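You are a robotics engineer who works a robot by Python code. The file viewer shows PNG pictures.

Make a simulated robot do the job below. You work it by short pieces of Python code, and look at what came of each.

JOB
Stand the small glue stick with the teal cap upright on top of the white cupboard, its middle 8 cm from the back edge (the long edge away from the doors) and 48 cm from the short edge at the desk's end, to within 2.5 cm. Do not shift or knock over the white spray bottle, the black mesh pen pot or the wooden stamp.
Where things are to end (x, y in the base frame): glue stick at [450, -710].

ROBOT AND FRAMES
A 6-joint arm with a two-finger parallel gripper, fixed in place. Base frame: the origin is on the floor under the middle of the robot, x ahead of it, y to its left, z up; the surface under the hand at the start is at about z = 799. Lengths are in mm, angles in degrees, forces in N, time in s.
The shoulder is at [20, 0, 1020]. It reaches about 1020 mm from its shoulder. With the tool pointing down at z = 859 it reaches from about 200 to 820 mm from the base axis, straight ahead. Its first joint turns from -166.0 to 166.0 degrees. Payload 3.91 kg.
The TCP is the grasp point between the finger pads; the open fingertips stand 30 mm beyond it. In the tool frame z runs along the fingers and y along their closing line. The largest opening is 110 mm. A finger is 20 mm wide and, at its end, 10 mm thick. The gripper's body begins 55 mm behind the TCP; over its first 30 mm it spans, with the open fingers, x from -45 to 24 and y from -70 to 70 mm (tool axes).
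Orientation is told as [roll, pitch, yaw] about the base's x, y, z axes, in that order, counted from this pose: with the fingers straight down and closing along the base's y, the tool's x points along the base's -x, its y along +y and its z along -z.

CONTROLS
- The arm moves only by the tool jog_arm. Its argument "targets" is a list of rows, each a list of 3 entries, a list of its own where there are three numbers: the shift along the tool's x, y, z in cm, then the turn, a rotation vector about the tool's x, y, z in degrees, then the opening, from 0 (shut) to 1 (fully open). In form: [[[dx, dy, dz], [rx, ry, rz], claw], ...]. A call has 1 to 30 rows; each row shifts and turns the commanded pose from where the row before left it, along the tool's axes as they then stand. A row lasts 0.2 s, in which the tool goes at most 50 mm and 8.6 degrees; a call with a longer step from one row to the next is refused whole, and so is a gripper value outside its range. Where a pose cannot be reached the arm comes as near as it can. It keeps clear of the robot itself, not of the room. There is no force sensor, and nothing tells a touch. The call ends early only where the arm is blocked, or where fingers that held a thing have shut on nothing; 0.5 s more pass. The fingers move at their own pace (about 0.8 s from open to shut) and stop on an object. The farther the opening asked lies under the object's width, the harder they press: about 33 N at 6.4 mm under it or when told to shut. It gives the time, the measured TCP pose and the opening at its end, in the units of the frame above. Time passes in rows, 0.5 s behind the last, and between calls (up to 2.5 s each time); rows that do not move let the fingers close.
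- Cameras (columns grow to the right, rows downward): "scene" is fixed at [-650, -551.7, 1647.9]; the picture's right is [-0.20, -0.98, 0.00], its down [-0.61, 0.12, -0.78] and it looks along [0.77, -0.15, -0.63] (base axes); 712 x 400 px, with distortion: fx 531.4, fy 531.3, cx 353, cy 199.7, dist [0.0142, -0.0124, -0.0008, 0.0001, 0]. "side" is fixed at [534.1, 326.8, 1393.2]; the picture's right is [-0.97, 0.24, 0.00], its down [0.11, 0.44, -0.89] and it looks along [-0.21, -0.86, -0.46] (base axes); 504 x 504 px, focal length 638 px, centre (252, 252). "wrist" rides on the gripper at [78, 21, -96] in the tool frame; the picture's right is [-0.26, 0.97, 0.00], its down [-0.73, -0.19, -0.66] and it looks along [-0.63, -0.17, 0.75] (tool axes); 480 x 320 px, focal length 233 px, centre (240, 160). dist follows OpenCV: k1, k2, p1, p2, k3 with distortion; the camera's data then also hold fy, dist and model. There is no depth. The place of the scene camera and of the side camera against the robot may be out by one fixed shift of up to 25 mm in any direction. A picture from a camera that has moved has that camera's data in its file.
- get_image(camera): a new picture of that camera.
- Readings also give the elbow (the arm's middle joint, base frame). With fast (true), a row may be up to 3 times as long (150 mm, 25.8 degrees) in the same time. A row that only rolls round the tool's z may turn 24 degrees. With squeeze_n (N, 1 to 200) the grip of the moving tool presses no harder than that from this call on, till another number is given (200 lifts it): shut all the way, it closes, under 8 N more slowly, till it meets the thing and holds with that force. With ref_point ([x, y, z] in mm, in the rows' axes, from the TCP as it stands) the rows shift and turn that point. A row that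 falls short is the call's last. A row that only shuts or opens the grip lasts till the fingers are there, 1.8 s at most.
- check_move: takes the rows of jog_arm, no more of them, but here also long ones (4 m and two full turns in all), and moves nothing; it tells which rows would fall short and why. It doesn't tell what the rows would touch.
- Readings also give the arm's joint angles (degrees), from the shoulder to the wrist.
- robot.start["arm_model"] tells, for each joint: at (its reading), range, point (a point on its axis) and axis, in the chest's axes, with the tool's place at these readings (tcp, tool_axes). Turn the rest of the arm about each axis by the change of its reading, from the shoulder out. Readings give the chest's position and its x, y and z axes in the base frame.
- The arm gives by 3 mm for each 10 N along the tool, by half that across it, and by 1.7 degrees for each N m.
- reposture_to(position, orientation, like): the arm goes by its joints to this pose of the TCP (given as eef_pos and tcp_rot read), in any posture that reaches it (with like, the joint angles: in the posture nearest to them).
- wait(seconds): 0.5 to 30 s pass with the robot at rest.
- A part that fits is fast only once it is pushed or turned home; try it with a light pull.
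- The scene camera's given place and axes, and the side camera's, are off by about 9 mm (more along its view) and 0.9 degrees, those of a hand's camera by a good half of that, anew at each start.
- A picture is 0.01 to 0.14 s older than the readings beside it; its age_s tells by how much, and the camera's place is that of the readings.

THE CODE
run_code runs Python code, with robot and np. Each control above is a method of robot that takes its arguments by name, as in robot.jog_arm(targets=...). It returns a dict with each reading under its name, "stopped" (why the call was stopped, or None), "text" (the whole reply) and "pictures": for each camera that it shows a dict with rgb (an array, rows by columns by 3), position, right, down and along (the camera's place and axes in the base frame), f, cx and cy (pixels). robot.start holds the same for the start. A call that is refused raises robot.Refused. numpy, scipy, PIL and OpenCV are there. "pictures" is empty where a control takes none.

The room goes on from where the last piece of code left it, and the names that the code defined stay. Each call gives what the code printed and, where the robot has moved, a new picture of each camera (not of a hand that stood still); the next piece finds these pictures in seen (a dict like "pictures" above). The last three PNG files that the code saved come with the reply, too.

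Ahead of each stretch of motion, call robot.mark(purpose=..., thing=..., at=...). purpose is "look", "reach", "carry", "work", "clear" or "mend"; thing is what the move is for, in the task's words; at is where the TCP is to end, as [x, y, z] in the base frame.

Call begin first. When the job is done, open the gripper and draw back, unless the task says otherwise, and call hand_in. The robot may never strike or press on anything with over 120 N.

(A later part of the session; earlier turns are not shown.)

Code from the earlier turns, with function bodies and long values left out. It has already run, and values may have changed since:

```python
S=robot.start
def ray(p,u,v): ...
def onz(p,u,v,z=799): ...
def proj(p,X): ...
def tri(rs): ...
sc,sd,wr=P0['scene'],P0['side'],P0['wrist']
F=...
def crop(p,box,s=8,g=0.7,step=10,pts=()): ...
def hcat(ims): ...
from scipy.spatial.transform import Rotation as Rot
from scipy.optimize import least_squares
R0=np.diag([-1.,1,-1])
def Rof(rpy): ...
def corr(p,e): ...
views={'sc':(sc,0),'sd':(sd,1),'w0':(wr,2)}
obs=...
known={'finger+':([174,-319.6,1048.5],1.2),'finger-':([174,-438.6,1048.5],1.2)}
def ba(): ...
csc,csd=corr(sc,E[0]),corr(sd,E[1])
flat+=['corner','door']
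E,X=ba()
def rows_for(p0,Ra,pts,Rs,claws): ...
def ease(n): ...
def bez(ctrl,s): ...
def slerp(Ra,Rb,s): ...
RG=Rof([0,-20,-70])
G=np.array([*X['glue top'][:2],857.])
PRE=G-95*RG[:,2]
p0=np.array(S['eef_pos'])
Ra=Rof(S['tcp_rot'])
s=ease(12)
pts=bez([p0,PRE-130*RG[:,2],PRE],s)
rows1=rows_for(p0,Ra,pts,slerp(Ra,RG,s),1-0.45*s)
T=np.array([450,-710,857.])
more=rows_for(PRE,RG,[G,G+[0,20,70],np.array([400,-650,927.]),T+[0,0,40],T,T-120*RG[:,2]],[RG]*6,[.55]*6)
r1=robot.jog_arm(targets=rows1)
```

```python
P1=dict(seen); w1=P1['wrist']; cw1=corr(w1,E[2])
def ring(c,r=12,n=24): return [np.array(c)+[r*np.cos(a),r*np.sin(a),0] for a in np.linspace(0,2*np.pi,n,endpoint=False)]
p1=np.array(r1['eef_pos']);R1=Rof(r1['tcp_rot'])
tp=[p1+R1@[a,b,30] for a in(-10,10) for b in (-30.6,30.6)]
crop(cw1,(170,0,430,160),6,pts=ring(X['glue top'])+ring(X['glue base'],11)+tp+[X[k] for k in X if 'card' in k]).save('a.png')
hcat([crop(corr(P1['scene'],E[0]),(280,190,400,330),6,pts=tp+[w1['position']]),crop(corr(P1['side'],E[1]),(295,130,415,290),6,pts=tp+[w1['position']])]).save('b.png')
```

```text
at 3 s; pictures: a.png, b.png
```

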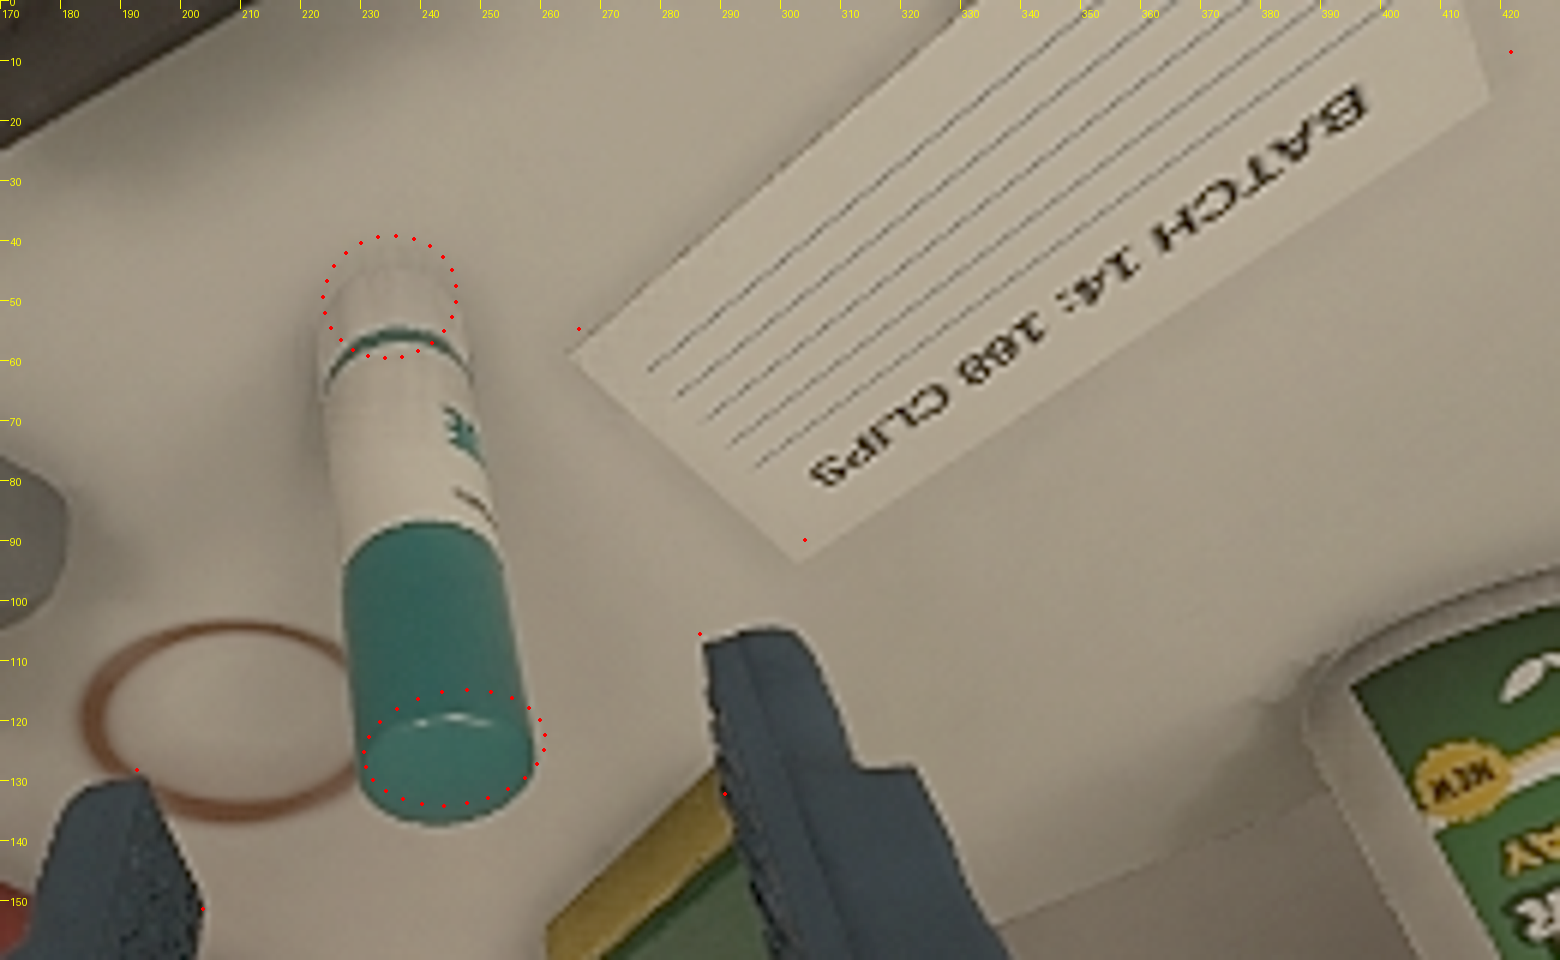

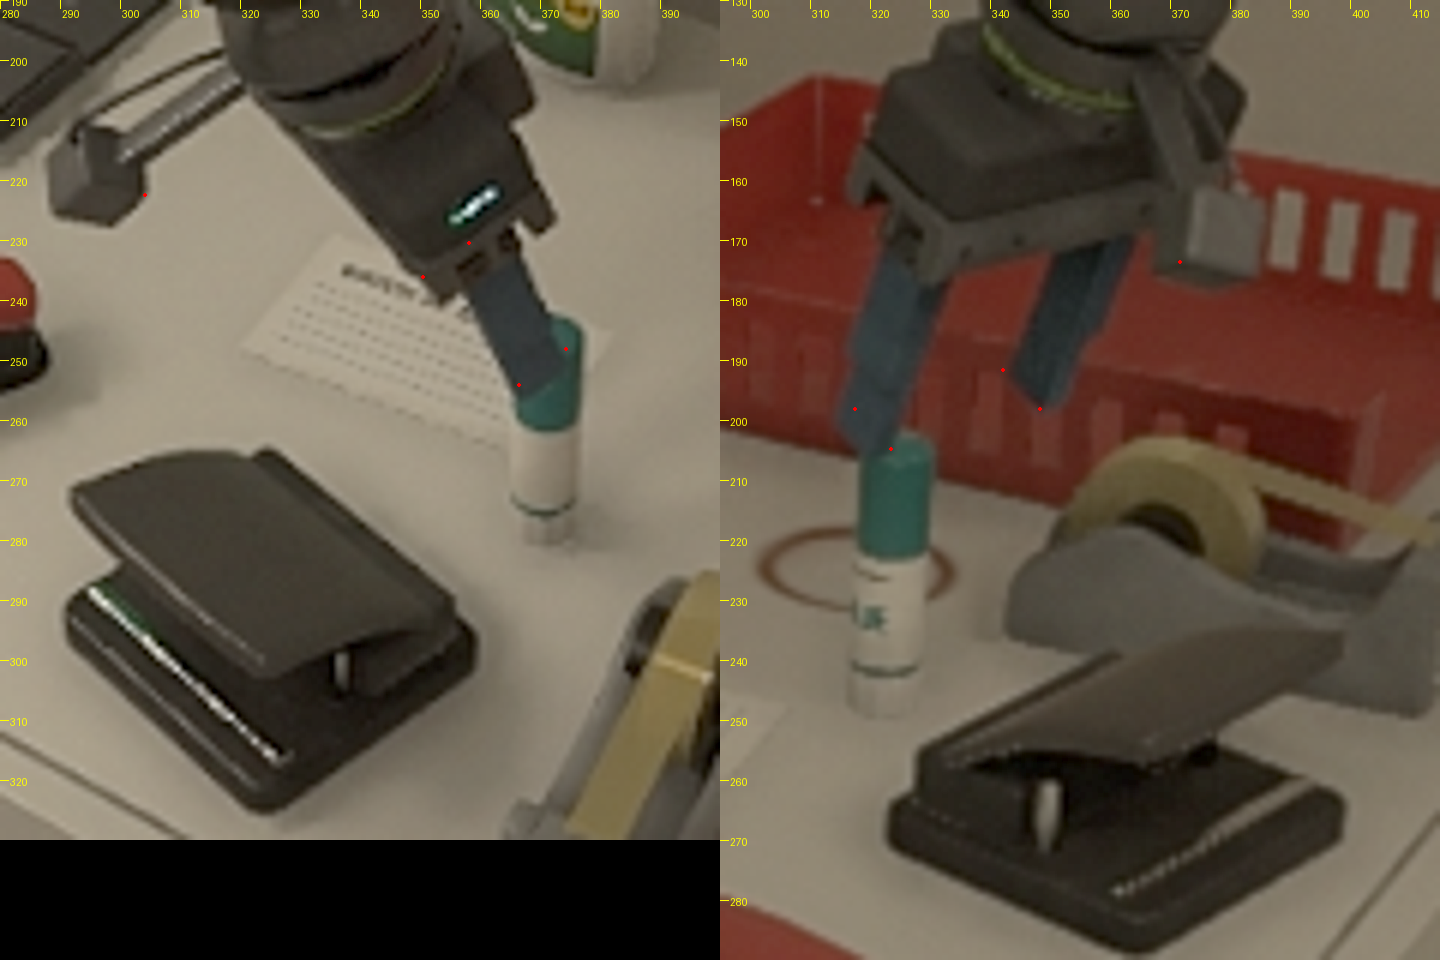

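```python
views['w1']=(w1,2)
def c6(u,v): return np.array([170+u/6,v/6])
obs+=[('glue top','w1',c6(446,769),1),('glue base','w1',c6(392,322),2),('card d','w1',c6(568,352),1),('card c','w1',c6(798,566),1),('card a','w1',c6(1491,101),1.5)]
E,X=ba()
for k in ('glue base','glue top','neck','stamp knob','corner'): print(k,X[k])
csc,csd,cw1=corr(sc,E[0]),corr(sd,E[1]),corr(w1,E[2])
def line(P):
    P=np.array(P)[:,:2];c=P.mean(0);d=np.linalg.svd(P-c)[2][0];return c,np.array([-d[1],d[0]])
bk=line([onz(csc,u/3,v/3) for u,v in [(653,369),(1050,527),(1460,686)]]+[onz(csd,u/3,v/3) for u,v in[(100,960),(440,752)]])
sh=line([onz(csc,u/3,v/3) for u,v in [(653,369),(257,606)]])
print('target from edges',[(T[:2]-c)@n for c,n in(bk,sh)])
print('bottle foot',[onz(cw1,*u) for u in [(387,118),(400,104),(450,90),(475,94)]])
```

```text
[[-0.76, -0.77, -34.01, -0.27, 0.53, 0.22], [21.72, 0.58, -5.19, -0.67, -0.02, -0.61], [-2.27, -1.83, -6.72, 0.3, 0.05, 0.22]] 799.9159159271102 15.558381445954957
  res ('pad c', 'w0') [-0.6  1.6]
  res ('pad d', 'w0') [-0.9  2.5]
glue base [ 103.6 -750.2  799.9]
glue top [ 103.4 -750.6  893.9]
neck [ 389.3 -824.1 1014.7]
stamp knob [ 583.4 -649.9  855.9]
corner [488.9 -79.2 799.9]
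target from edges [np.float64(-74.11551709908791), np.float64(475.305610806911)]
bottle foot [array([ 345.7, -851.1,  799. ]), array([ 344.6, -821.1,  799. ]), array([ 399.2, -794.4,  799. ]), array([ 446.3, -801.1,  799. ])]
at 3 s; pictures: none, as the robot has not moved
```

```python
G=np.array([103.5,-750.4,855.])
robot.mark(purpose='reach',thing='small glue stick with the teal cap',at=G.tolist())
s=ease(5); rows=rows_for(p1,R1,bez([p1,G],s),[R1]*5,[.55]*5)+[[[0,0,0],[0,0,0],0.0]]
r2=robot.jog_arm(targets=rows,squeeze_n=15); print(r2['text'])
```

```text
t: 6.6
eef_pos: [104.3, -752.7, 855.2]
tcp_rot: [0.2, -20.0, -70.4]
finger_gap: 24.3
joint angles: [85.0, 59.5, 0.0, 57.7, 7.5, 43.6, -19.3]
elbow: [52.1, -345.0, 1260.6]
joints allow a turn about the tool's z of: [190.0, -150.0]
chest position: [-0.1, -0.3, 1019.7]
chest axes: [[1.0, 0.0, 0.0], [0.0, 1.0, 0.0], [0.0, 0.0, 1.0]]
at 7 s; pictures: scene, wrist, side
```

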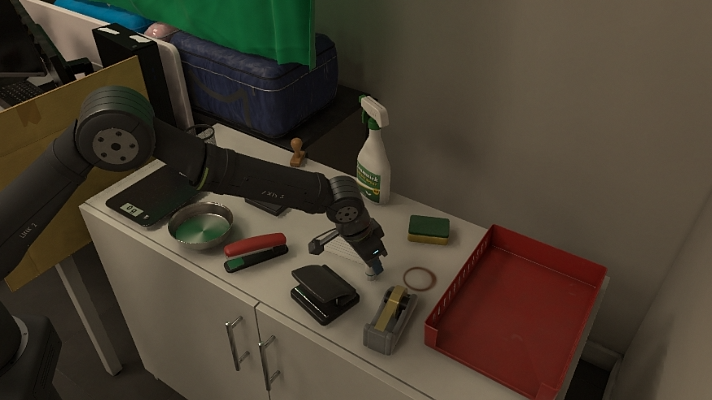

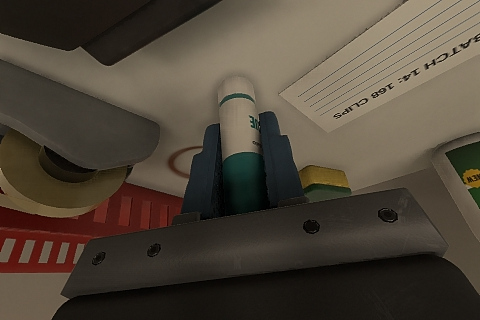

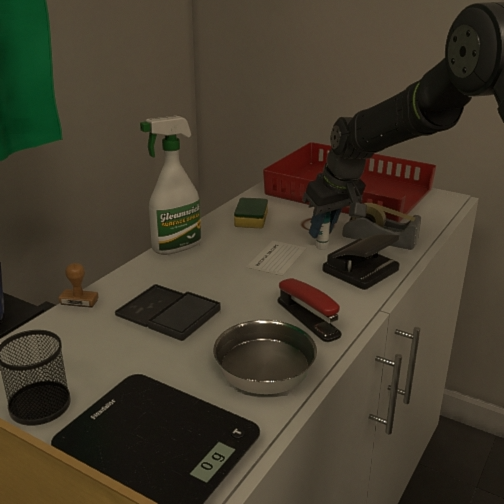

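```python
P2=dict(seen); p2=np.array(r2['eef_pos']);R2=Rof(r2['tcp_rot'])
b0=np.array([103.5,-750.4,799.9])
hcat([crop(corr(P2['wrist'],E[2]),(180,60,310,220),5,pts=ring(b0,11)+ring(b0+[0,0,17])+ring(b0+[0,0,58])),crop(corr(P2['side'],E[1]),(295,180,365,260),10,pts=[b0,b0+[0,0,30],b0+[0,0,58],b0+[0,0,94]])]).save('a.png')
from scipy.spatial import cKDTree
def box(x,y,z): return np.array(np.meshgrid(*[np.linspace(*a,10) for a in(x,y,z)])).reshape(3,-1).T
hand=np.vstack([box((-45,24),(-70,70),(-85,-55)),box((-50,40),(-80,80),(-130,-85)),box((-55,55),(-60,60),(-260,-130)),box((-10,10),(-45,45),(-55,30))])
ax=np.array([.92,.39,0]);ay=np.array([-.39,.92,0]);c=np.array([390,-824,0.])
bot=[c+[0,0,z]+np.interp(z,[800,920,990,1010,1070],[56,58,18,58,58])*np.cos(a)*ax+np.interp(z,[800,920,990,1070],[34,34,18,18])*np.sin(a)*ay for z in range(800,1075,10) for a in np.linspace(0,6.28,40)]
stp=box((555,612),(-680,-620),(800,872))
tb,ts=cKDTree(bot),cKDTree(stp)
TT=np.array([448.5,-709.5,0])+[*(p2-b0)[:2],p2[2]]
UP=TT+[0,0,14]
s=ease(15); pts=bez([p2,p2+[0,0,85],[200,-690,925],[360,-650,925],UP+[0,12,60],UP],s)
for q in pts:
    H=q+hand@R2.T; print(q,round(tb.query(H)[0].min()),round(ts.query(H)[0].min()))
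rows3=rows_for(p2,R2,pts,[R2]*15,[0]*15); print(robot.check_move(targets=rows3)['text'],max(np.linalg.norm(r[0]) for r in rows3))
```

```text
[ 104.7 -752.5  863.2] 177 385
[ 109.4 -749.6  881.6] 176 385
[ 128.6 -739.4  902.8] 168 371
[ 157.8 -726.2  914.5] 156 345
[ 189.3 -714.2  920.3] 144 316
[ 221.8 -704.1  923. ] 129 286
[ 255.  -696.   924.1] 117 253
[ 288.7 -689.9  924. ] 107 219
[ 322.6 -686.3  922.7] 99 185
[ 356.7 -685.5  920.1] 88 151
[ 390.5 -688.2  915.3] 74 118
[ 422.5 -695.3  905.9] 59 86
[ 443.5 -705.   889.8] 46 68
[ 449.  -710.5  874.7] 36 65
[ 449.3 -711.8  869.2] 33 65
every row is in reach 3.4196066286172146
at 7 s; pictures: scene, wrist, side, a.png
```

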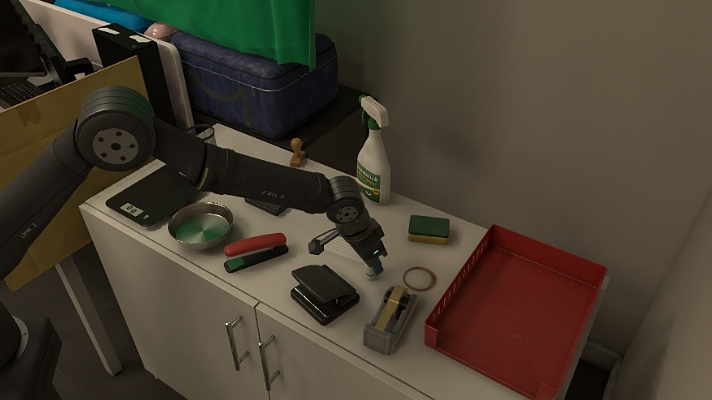

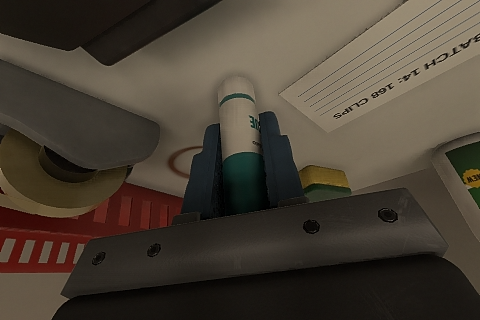

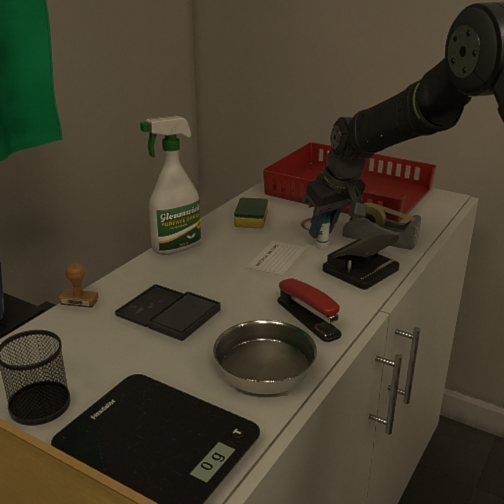

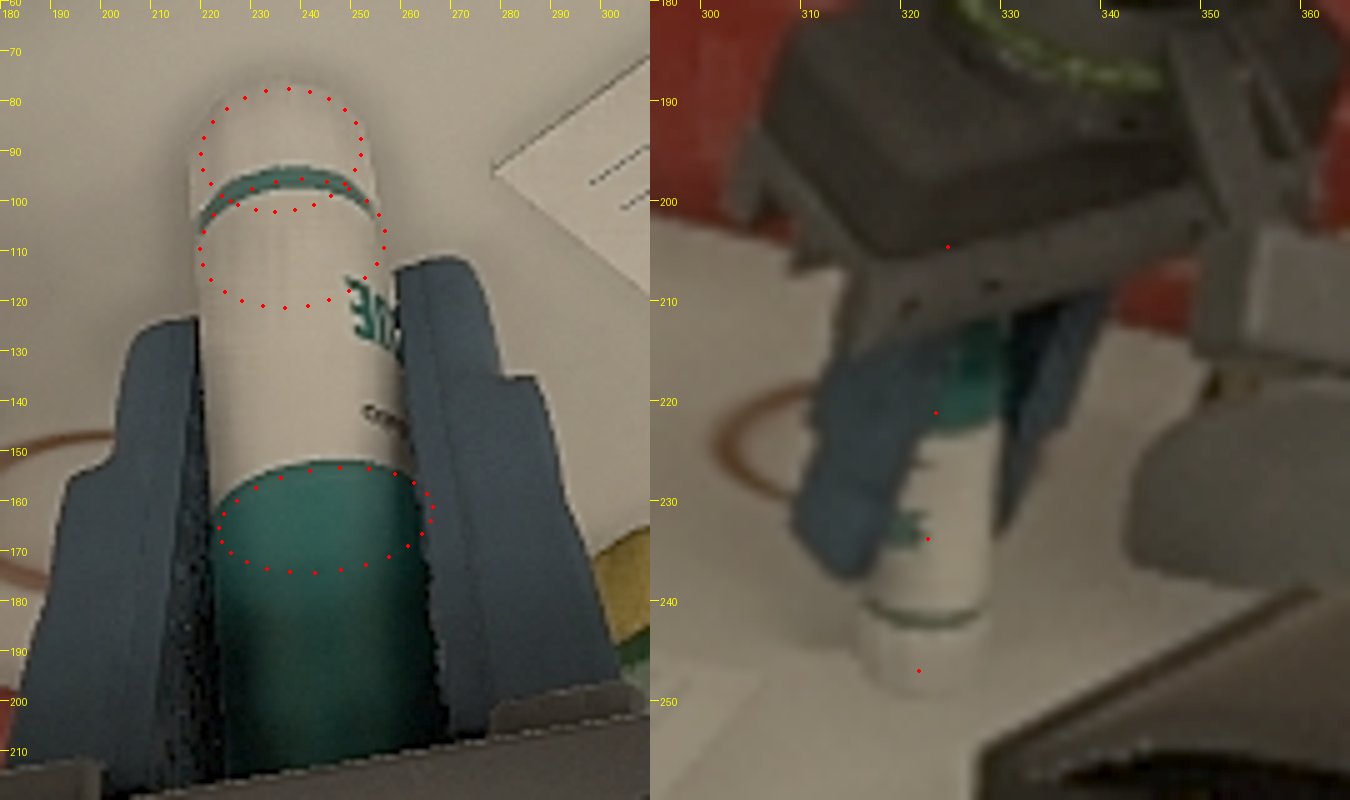

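```python
robot.mark(purpose='carry',thing='small glue stick with the teal cap',at=TT.tolist())
r3=robot.jog_arm(targets=rows3); print(r3['text'])
P3={k:robot.get_image(camera=k)['pictures'][k] for k in('wrist','side','scene')}
p3=np.array(r3['eef_pos']);R3=Rof(r3['tcp_rot']); b3=p3+R3@R2.T@(b0-p2); print(b3)
hcat([crop(corr(P3['wrist'],E[2]),(180,60,310,220),5,pts=ring(b3,11)+ring(b3+[0,0,17])+ring(b3+[0,0,58])),crop(corr(P3['scene'],E[0]),(270,80,410,220),6,pts=[b3,[450,-710,800]])]).save('a.png')
```

```text
t: 9.5
eef_pos: [425.2, -695.0, 903.0]
tcp_rot: [0.2, -19.9, -70.0]
finger_gap: 7.7
joint angles: [58.8, 63.0, 0.0, 43.4, -4.5, 54.2, 13.2]
elbow: [207.0, -309.3, 1235.9]
joints allow a turn about the tool's z of: [160.0, -180.0]
chest position: [-0.1, -0.3, 1019.7]
chest axes: [[1.0, 0.0001, 0.0], [-0.0001, 1.0, 0.0], [0.0, 0.0, 1.0]]
stopped in row 13: the held thing left the tool; the commanded pose is now the measured one
[ 424.4 -692.6  847.7]
at 10 s; pictures: scene, wrist, side, a.png
```

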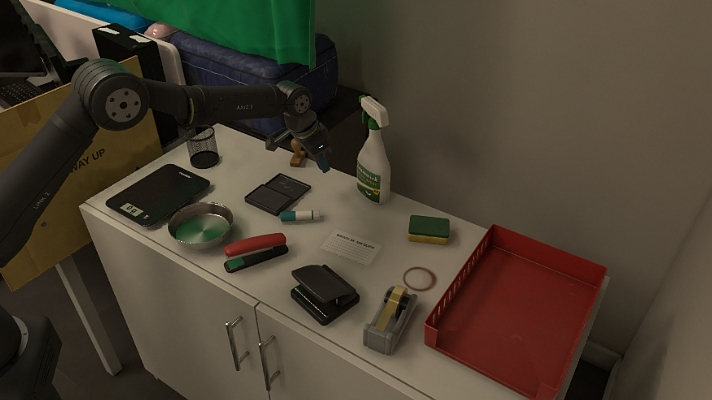

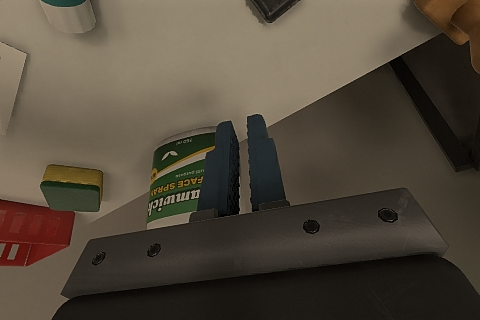

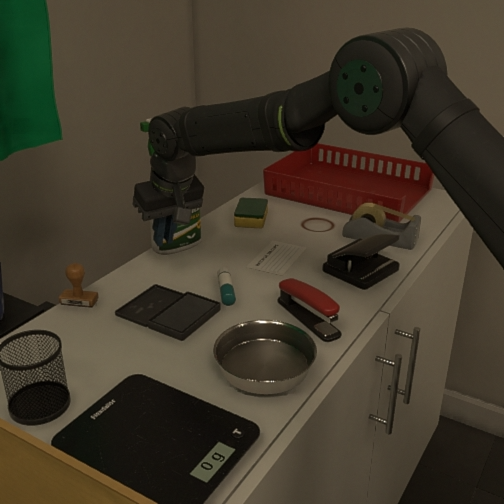

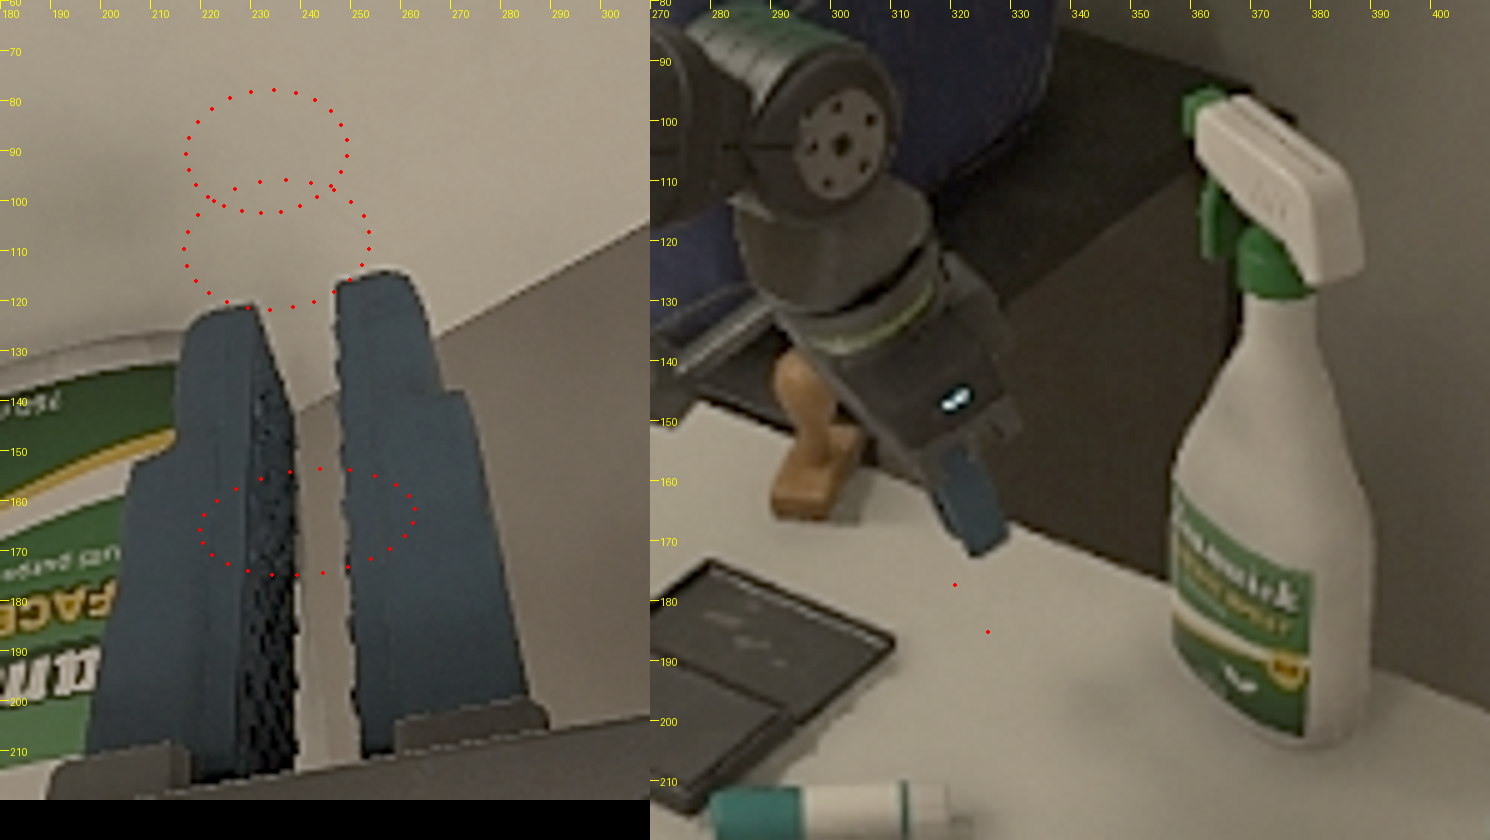

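```python
P4={k:robot.get_image(camera=k)['pictures'][k] for k in('wrist','side','scene')}
hcat([crop(P4['scene'],(240,165,340,275),8),crop(P4['side'],(185,245,285,345),8)]).save('a.png')
hcat([crop(P['wrist'],(0,0,160,100),4) for P in (P3,seen,P4)]).save('b.png')
```

```text
at 10 s; pictures: a.png, b.png
```

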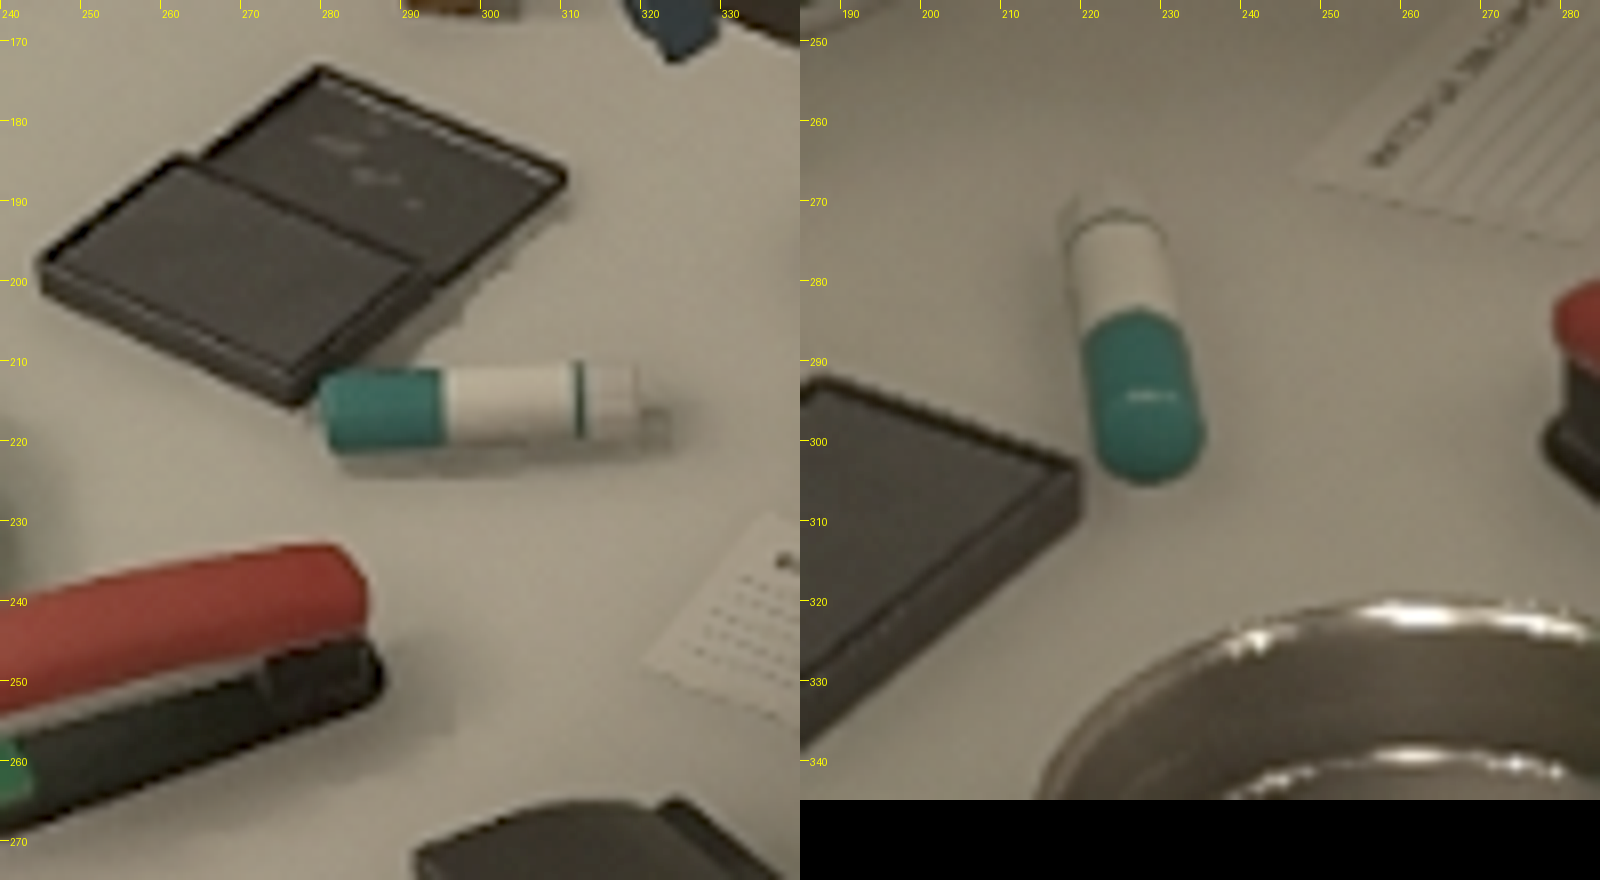

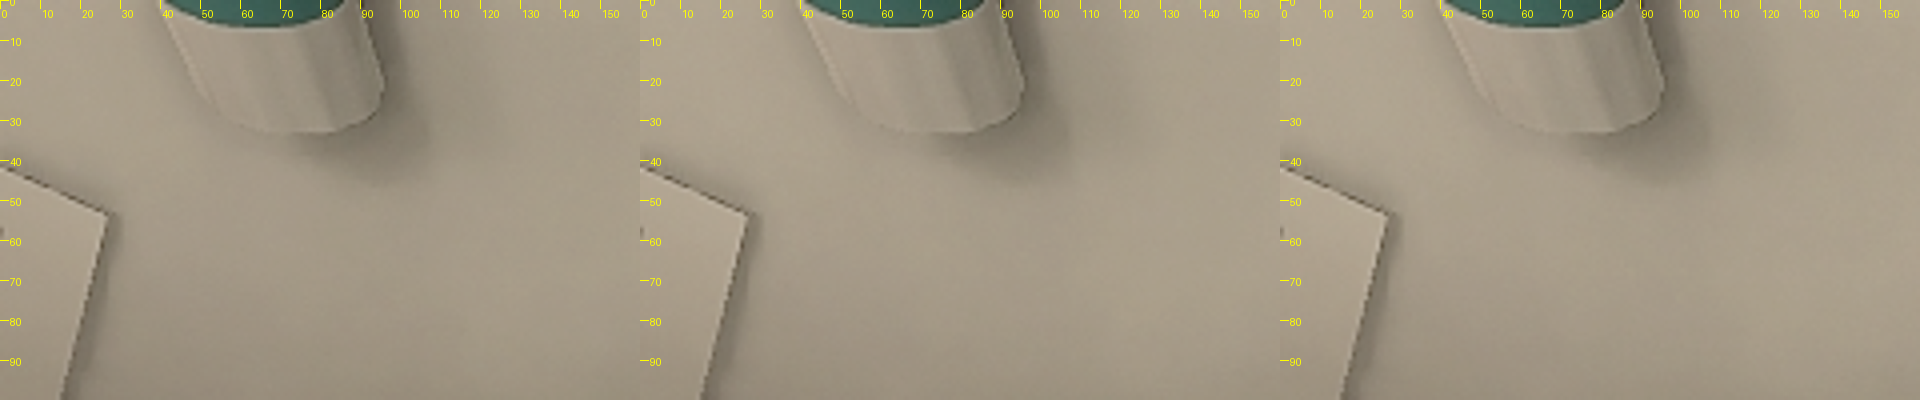

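```python
c4,d4,w4=corr(P4['scene'],E[0]),corr(P4['side'],E[1]),corr(P4['wrist'],E[2])
print('cap end',onz(c4,280.5,216.4,812),onz(d4,228.6,299.5,812))
print('base end',onz(c4,319.8,215.1,812),onz(d4,224,273.5,812),onz(w4,75,23,812))
A=S['arm_model']; JP=np.array(A['point'])+[0,0,1020]; JA=np.array(A['axis']); J0=np.array(A['at']); idx=[0,1,3,4,5,6]
def fk(q,all_=False):
    R=np.eye(3);t=np.zeros(3);P=[]
    for i,a in zip(idx,q):
        P.append(R@JP[i]+t)
        Q=Rot.from_rotvec(JA[i]/np.linalg.norm(JA[i])*np.radians(a-J0[i])).as_matrix()
        t=R@(JP[i]-Q@JP[i])+t; R=R@Q
    out=R@(np.array(A['tcp'])+[0,0,1020])+t, R@np.array(A['tool_axes']).T
    return (*out,P) if all_ else out
def ik(p,R,q0):
    def f(q):
        a,B=fk(q); return np.r_[a-p,300*Rot.from_matrix(B.T@R).as_rotvec()]
    s=least_squares(f,q0); return s.x
q3=np.array(r3['joint angles'])[idx]; print(fk(q3)[0],p3)
qg=ik(np.array([322,-595,833.]),Rof([0,-30,-100]),q3); print('pick',qg)
flip=Rot.from_euler('z',180,degrees=True).as_matrix()
for h in(-60,-45,-35,-25,-15):
    print(h,ik(np.array([432,-698,860.]),Rof([0,-60,h])@flip,[60,60,70,-90,30,-90]))
```

```text
cap end [ 333.1 -576.3  812. ] [ 332.5 -576.5  812. ]
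base end [ 318.5 -672.   812. ] [ 322.7 -666.5  812. ] [ 326.  -671.7  812. ]
[ 425.4 -694.5  902.7] [ 425.2 -695.   903. ]
pick [ 57.1  52.1  80.2 -40.8  31.4  75.2]
-60 [  59.3   61.    70.4 -176.9   11.5   -2.7]
-45 [  63.4   61.7   68.8  -60.6  -18.3 -130.1]
-35 [  65.9   63.    65.9  -80.1  -26.8 -117.8]
-25 [  68.    65.    61.5  -92.5  -36.3 -112. ]
-15 [  69.8   67.7   55.6 -101.5  -46.2 -108.9]
at 10 s; pictures: none, as the robot has not moved
```

```python
RG2=Rof([0,-30,-96]); M=np.array([328,-622.3,812.]); G2=M-24.4*RG2[:,2]; PRE2=G2-55*RG2[:,2]
s=ease(7); pts=bez([p3,PRE2-45*RG2[:,2],PRE2],s)
rows=rows_for(p3,R3,pts,slerp(R3,RG2,s),[.42]*7)
print(pts,max(np.linalg.norm(r[0]) for r in rows),max(np.linalg.norm(r[1]) for r in rows))
robot.mark(purpose='mend',thing='small glue stick with the teal cap',at=PRE2.tolist())
r5=robot.jog_arm(targets=rows,squeeze_n=200); print(r5['text'])
P5={k:robot.get_image(camera=k)['pictures'][k] for k in('wrist','side','scene')}
p5=np.array(r5['eef_pos']);R5=Rof(r5['tcp_rot'])
def rings(b,u,hs=(0,17,58,94),r=12):
    u=u/np.linalg.norm(u); e=np.cross(u,[.3,.5,.8]);e/=np.linalg.norm(e);f=np.cross(u,e)
    return [b+h*u+r*(np.cos(a)*e+np.sin(a)*f) for h in hs for a in np.linspace(0,6.283,24)]
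crop(corr(P5['wrist'],E[2]),(140,0,340,200),5,pts=rings(np.array([323,-670,812.]),np.array([9.8,93.6,0]))+[p5+R5@[a,b*r5['finger_gap']/2,30] for a in(-10,10) for b in(-1,1)]).save('a.png')
```

```text
[[ 420.1 -687.5  903.9]
 [ 407.7 -669.3  905.8]
 [ 387.6 -640.6  907.8]
 [ 364.4 -609.4  907.2]
 [ 343.6 -585.4  900.6]
 [ 333.1 -580.2  886.6]
 [ 332.1 -582.8  880.8]] 3.8973191902908626 6.652555226746319
t: 11.4
eef_pos: [332.9, -583.0, 880.5]
tcp_rot: [0.1, -29.8, -96.0]
finger_gap: 46.0
joint angles: [56.1, 46.6, 0.0, 81.9, -35.7, 33.1, 67.1]
elbow: [177.1, -235.1, 1331.5]
joints allow a turn about the tool's z of: [100.0, -240.0]
chest position: [-0.1, -0.3, 1019.7]
chest axes: [[1.0, 0.0, 0.0], [0.0, 1.0, 0.0], [0.0, 0.0, 1.0]]
at 11 s; pictures: scene, wrist, side, a.png
```

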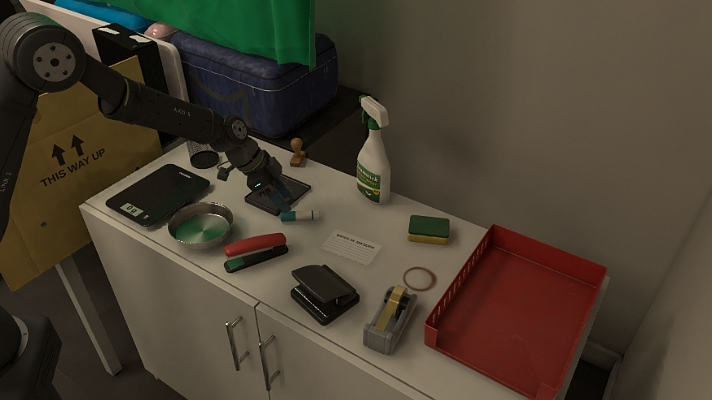

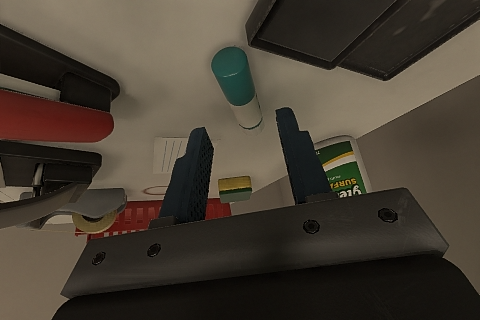

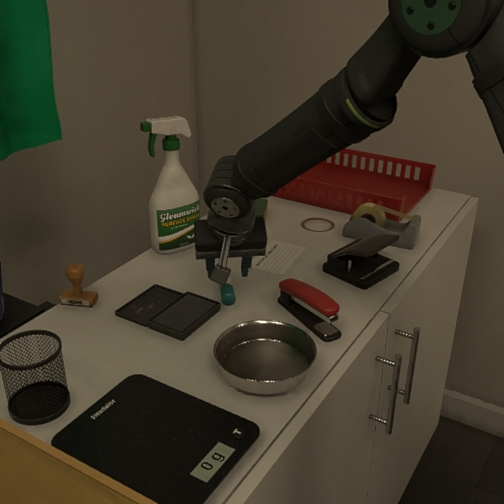

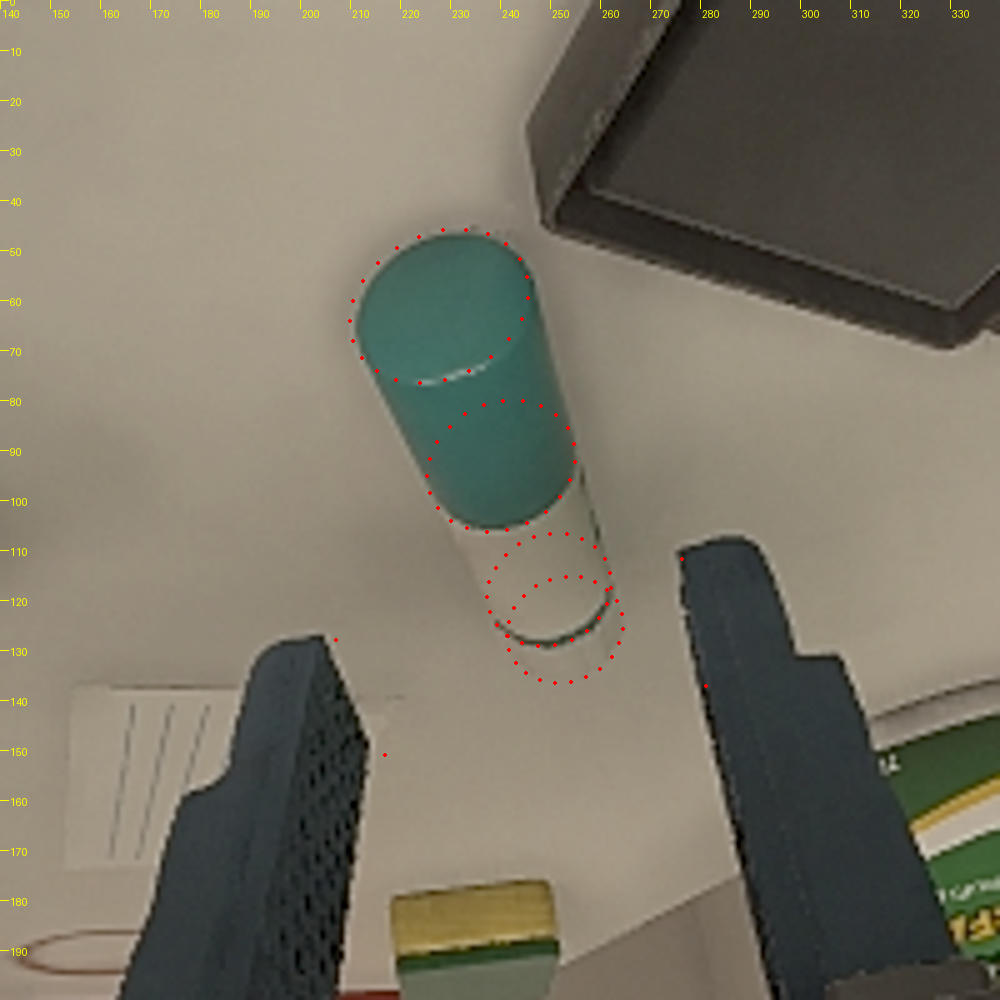

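```python
G2=np.array([329.6,-610.2,833.3])
robot.mark(purpose='mend',thing='small glue stick with the teal cap',at=G2.tolist())
s=ease(4); rows=rows_for(p5,R5,bez([p5,G2],s),[R5]*4,[.42]*4)+[[[0,0,0],[0,0,0],0.0]]
r6=robot.jog_arm(targets=rows,squeeze_n=30); print(r6['text'])
P6={k:robot.get_image(camera=k)['pictures'][k] for k in('wrist','side','scene')}
p6=np.array(r6['eef_pos']);R6=Rof(r6['tcp_rot'])
bl=np.array([323,-670,812.]);ul=np.array([9.8,93.6,0]);ul/=np.linalg.norm(ul)
hcat([crop(corr(P6['wrist'],E[2]),(160,10,320,190),5,pts=rings(bl,ul)),crop(corr(P6['scene'],E[0]),(230,160,340,250),8,pts=[p6+R6@[a,-22,30] for a in(-10,10)])]).save('a.png')
```

```text
t: 13.5
eef_pos: [327.7, -611.9, 834.1]
tcp_rot: [0.1, -29.8, -95.9]
finger_gap: 23.4
joint angles: [58.0, 53.0, 0.0, 77.8, -37.4, 30.2, 67.6]
elbow: [187.9, -268.9, 1297.4]
joints allow a turn about the tool's z of: [100.0, -240.0]
chest position: [-0.1, -0.3, 1019.7]
chest axes: [[1.0, 0.0, 0.0], [0.0, 1.0, 0.0], [0.0, 0.0, 1.0]]
at 14 s; pictures: scene, wrist, side, a.png
```

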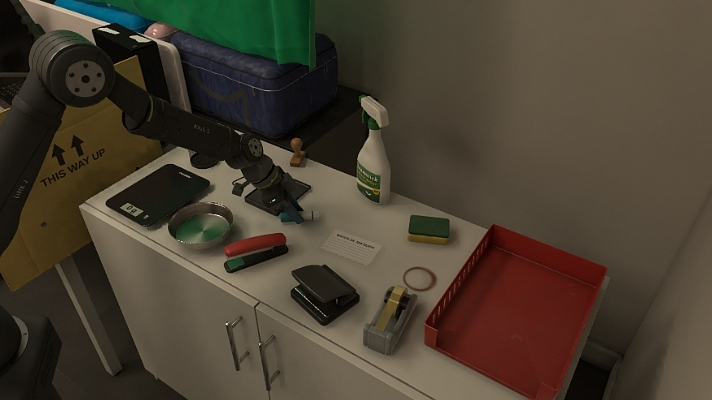

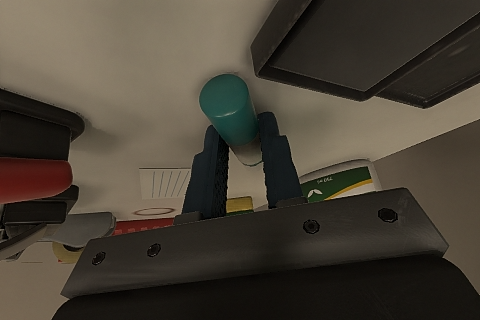

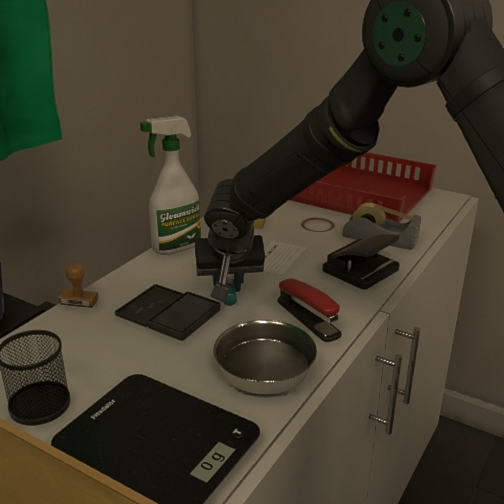

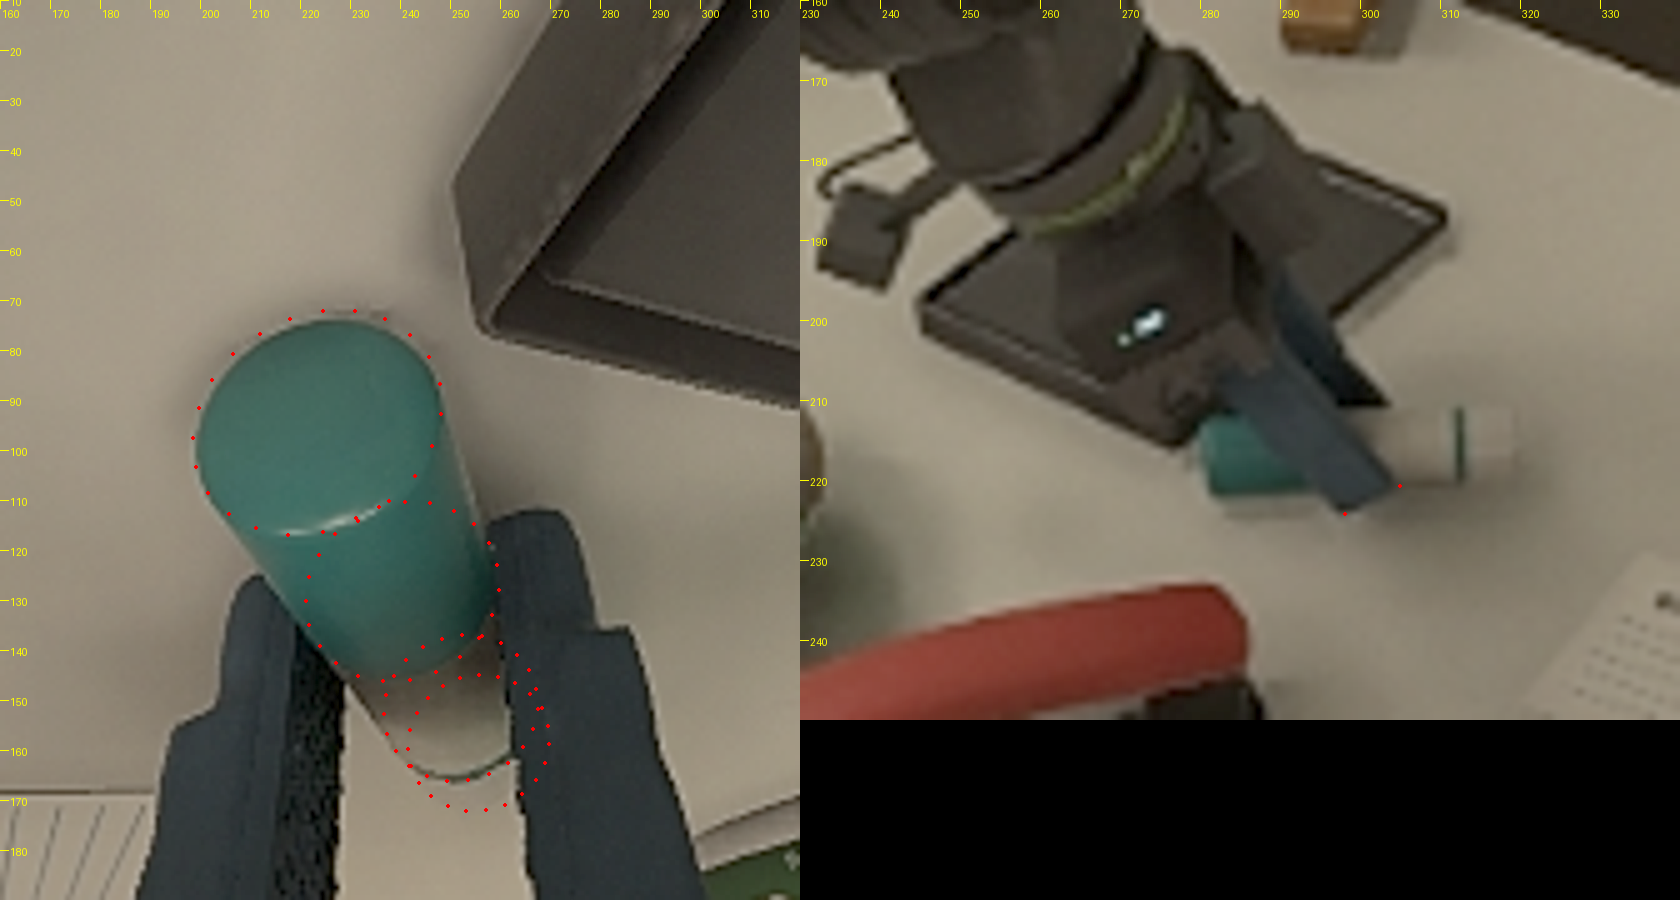

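```python
bt=R6.T@(bl-p6);ut=R6.T@ul;print(bt,np.round(ut,3).tolist()); bt[1]=0;ut[1]=0
RP=Rof([0,-60.2,-35])@flip; print('up',np.round(RP@ut,4).tolist())
BT=np.array([448.5,-709.5,800.]); TP=BT-RP@bt; UP=TP+[0,0,14]; print(TP)
q6=np.array(r6['joint angles'])[idx]; q6=ik(p6,R6,q6); qe=ik(UP,RP,[66,63,66,100,27,62]); print(q6,qe)
N=22; s=ease(N); pts=bez([p6,p6+[0,0,110],[350,-615,940],UP+[-10,8,75],UP],s)
t=(np.arange(N)+1)/N
v=np.clip(np.minimum(np.arange(N)-1.5,N-2.0-np.arange(N)),0,2.2); w=np.cumsum(v)/v.sum()
Rs=[fk(q6+(qe-q6)*x)[1] for x in w]
cam=box((65,108),(3,44),(-128,-88)); 
hand2=np.vstack([box((-24,24),(-70,70),(-85,-55)),box((-47,-20),(-30,30),(-130,-55)),box((-32,32),(-70,70),(-130,-85)),box((-48,48),(-50,50),(-250,-130)),box((-10,10),(-30,30),(-55,30)),cam])
stick=np.array(rings(bt,ut))
obst={'bottle':tb,'stamp':ts,'bowl':cKDTree(ring([317,-390,842],78,60)),'stapler':cKDTree([a*np.array([185,-455,862])+(1-a)*np.array([262,-580,850])+[dx,dy,0] for a in np.linspace(0,1,20) for dx,dy in((-17,-10),(17,10))]),
 'pad':cKDTree([np.array([349,-566,816])+a*np.array([73,73,0])+b*np.array([100,-100,0]) for a in np.linspace(0,1,12) for b in np.linspace(0,1,12)])}
q=q6
rows7=rows_for(p6,R6,pts,Rs,[0]*N)
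for p,R,r in zip(pts,Rs,rows7):
    q=ik(p,R,q); H=p+hand2@R.T; K=p+stick@R.T; B=np.vstack([H,K])
    print(p,q,'%.1f'%np.linalg.norm(r[1]),'z',round(H[:,2].min()-800),round(K[:,2].min()-800),{k:round(o.query(B)[0].min()) for k,o in obst.items()})
```

```text
[-39.6   1.2  48.1] [0.868, 0.002, -0.497]
up [0.0, -0.0, 1.0]
[ 430.4 -696.8  858.3]
[ 58.1  53.1  77.6 -37.2  30.1  67.2] [66.  61.7 66.6 99.  26.9 63.3]
[ 327.7 -611.9  837. ] [ 58.1  52.9  77.6 -36.9  30.4  66.8] 0.0 z 6 3 {'bottle': 129, 'stamp': 158, 'bowl': 21, 'stapler': 22, 'pad': 13}
[ 327.8 -611.9  844. ] [ 58.1  52.2  77.6 -36.2  30.9  66.1] 0.0 z 13 10 {'bottle': 129, 'stamp': 159, 'bowl': 27, 'stapler': 29, 'pad': 13}
[ 328.1 -612.   855.1] [ 58.3  51.2  77.3 -33.1  31.9  64.5] 1.9 z 23 20 {'bottle': 129, 'stamp': 160, 'bowl': 40, 'stapler': 33, 'pad': 16}
[ 328.8 -612.2  867.4] [ 59.1  50.1  76.4 -26.1  33.4  62.6] 5.8 z 34 30 {'bottle': 130, 'stamp': 162, 'bowl': 60, 'stapler': 37, 'pad': 24}
[ 330.  -612.7  879.6] [ 60.2  49.1  75.2 -17.3  35.3  61.3] 8.5 z 44 38 {'bottle': 132, 'stamp': 167, 'bowl': 84, 'stapler': 41, 'pad': 37}
[ 332.  -613.6  891.8] [61.4 48.3 74.1 -9.3 37.1 61. ] 8.5 z 54 47 {'bottle': 133, 'stamp': 175, 'bowl': 109, 'stapler': 47, 'pad': 51}
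[ 335.3 -615.4  903.5] [62.5 47.7 72.9 -2.1 38.8 61.7] 8.5 z 65 55 {'bottle': 133, 'stamp': 186, 'bowl': 118, 'stapler': 55, 'pad': 65}
[ 340.3 -618.4  914.4] [63.5 47.4 71.7  4.6 40.3 63.1] 8.5 z 75 62 {'bottle': 131, 'stamp': 182, 'bowl': 124, 'stapler': 66, 'pad': 70}
[ 347.3 -623.3  923.2] [64.4 47.5 70.2 10.9 41.4 65.2] 8.5 z 84 68 {'bottle': 126, 'stamp': 174, 'bowl': 131, 'stapler': 77, 'pad': 75}
[ 355.9 -629.8  929.1] [65.1 48.1 68.8 16.9 41.9 67.6] 8.5 z 89 71 {'bottle': 120, 'stamp': 166, 'bowl': 137, 'stapler': 90, 'pad': 79}
[ 365.3 -637.3  931.9] [65.8 49.  67.5 22.9 41.7 70.2] 8.5 z 91 71 {'bottle': 113, 'stamp': 157, 'bowl': 144, 'stapler': 98, 'pad': 81}
[ 374.7 -645.2  932.4] [66.3 50.1 66.4 29.  40.9 72.7] 8.5 z 91 70 {'bottle': 104, 'stamp': 150, 'bowl': 149, 'stapler': 98, 'pad': 80}
[ 383.8 -653.3  931. ] [66.7 51.3 65.7 35.4 39.6 74.8] 8.5 z 90 67 {'bottle': 94, 'stamp': 143, 'bowl': 150, 'stapler': 100, 'pad': 73}
[ 392.7 -661.3  928. ] [67.  52.5 65.4 42.2 37.8 76.3] 8.5 z 89 64 {'bottle': 86, 'stamp': 136, 'bowl': 149, 'stapler': 104, 'pad': 67}
[ 401.1 -669.2  923.4] [67.1 53.8 65.2 49.7 35.6 77.1] 8.5 z 86 59 {'bottle': 78, 'stamp': 127, 'bowl': 150, 'stapler': 107, 'pad': 59}
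[ 408.9 -676.5  917.4] [67.1 55.2 65.4 58.2 33.2 76.9] 8.5 z 82 53 {'bottle': 70, 'stamp': 115, 'bowl': 148, 'stapler': 108, 'pad': 52}
[ 415.9 -683.2  909.7] [67.  56.6 65.8 67.9 30.9 75.3] 8.5 z 78 47 {'bottle': 64, 'stamp': 104, 'bowl': 145, 'stapler': 101, 'pad': 43}
[ 421.8 -688.9  900.5] [66.7 58.  66.4 79.3 28.8 72. ] 8.5 z 72 39 {'bottle': 58, 'stamp': 95, 'bowl': 140, 'stapler': 93, 'pad': 37}
[ 426.3 -693.2  889.9] [66.4 59.5 67.  91.2 27.4 67.5] 7.7 z 65 30 {'bottle': 54, 'stamp': 87, 'bowl': 130, 'stapler': 84, 'pad': 32}
[ 429.  -695.6  880.3] [66.1 60.8 67.1 98.1 26.9 64.3] 3.9 z 57 22 {'bottle': 51, 'stamp': 84, 'bowl': 120, 'stapler': 75, 'pad': 31}
[ 430.1 -696.6  874.3] [66.  61.5 66.7 98.7 26.9 63.6] 0.0 z 51 16 {'bottle': 51, 'stamp': 83, 'bowl': 117, 'stapler': 71, 'pad': 31}
[ 430.4 -696.8  872.3] [66.  61.7 66.6 99.  26.9 63.3] 0.0 z 49 14 {'bottle': 50, 'stamp': 83, 'bowl': 115, 'stapler': 69, 'pad': 32}
at 14 s; pictures: none, as the robot has not moved
```

```python
ck=robot.check_move(targets=rows7)['text'];print(ck)
if 'every row is in reach' in ck:
    robot.mark(purpose='carry',thing='small glue stick with the teal cap',at=TP.tolist())
    r7=robot.jog_arm(targets=rows7); print(r7['text'])
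    P7={k:robot.get_image(camera=k)['pictures'][k] for k in('wrist','side','scene')}
    p7=np.array(r7['eef_pos']);R7=Rof(r7['tcp_rot']); b7=p7+R7@bt;u7=R7@ut; print(b7,np.round(u7,3).tolist())
    axs=[b7+[0,0,h] for h in(0,17,58,94)]
    hcat([crop(corr(P7['wrist'],E[2]),(160,40,320,200),4,pts=rings(b7,u7)),crop(corr(P7['scene'],E[0]),(300,135,350,200),10,pts=axs),crop(corr(P7['side'],E[1]),(110,210,175,300),8,pts=axs)]).save('a.png')
```

```text
every row is in reach
t: 18.3
eef_pos: [430.6, -694.8, 871.4]
tcp_rot: [0.6, 59.9, 145.3]
finger_gap: 23.4
joint angles: [65.8, 61.5, 0.0, 67.1, 99.5, 26.3, 62.7]
elbow: [166.1, -327.3, 1246.8]
joints allow a turn about the tool's z of: [110.0, -230.0]
chest position: [-0.1, -0.3, 1019.7]
chest axes: [[1.0, 0.0, 0.0], [0.0, 1.0, 0.0], [0.0, 0.0, 1.0]]
[ 448.2 -707.6  813. ] [0.007, 0.001, 1.0]
at 18 s; pictures: scene, wrist, side, a.png
```

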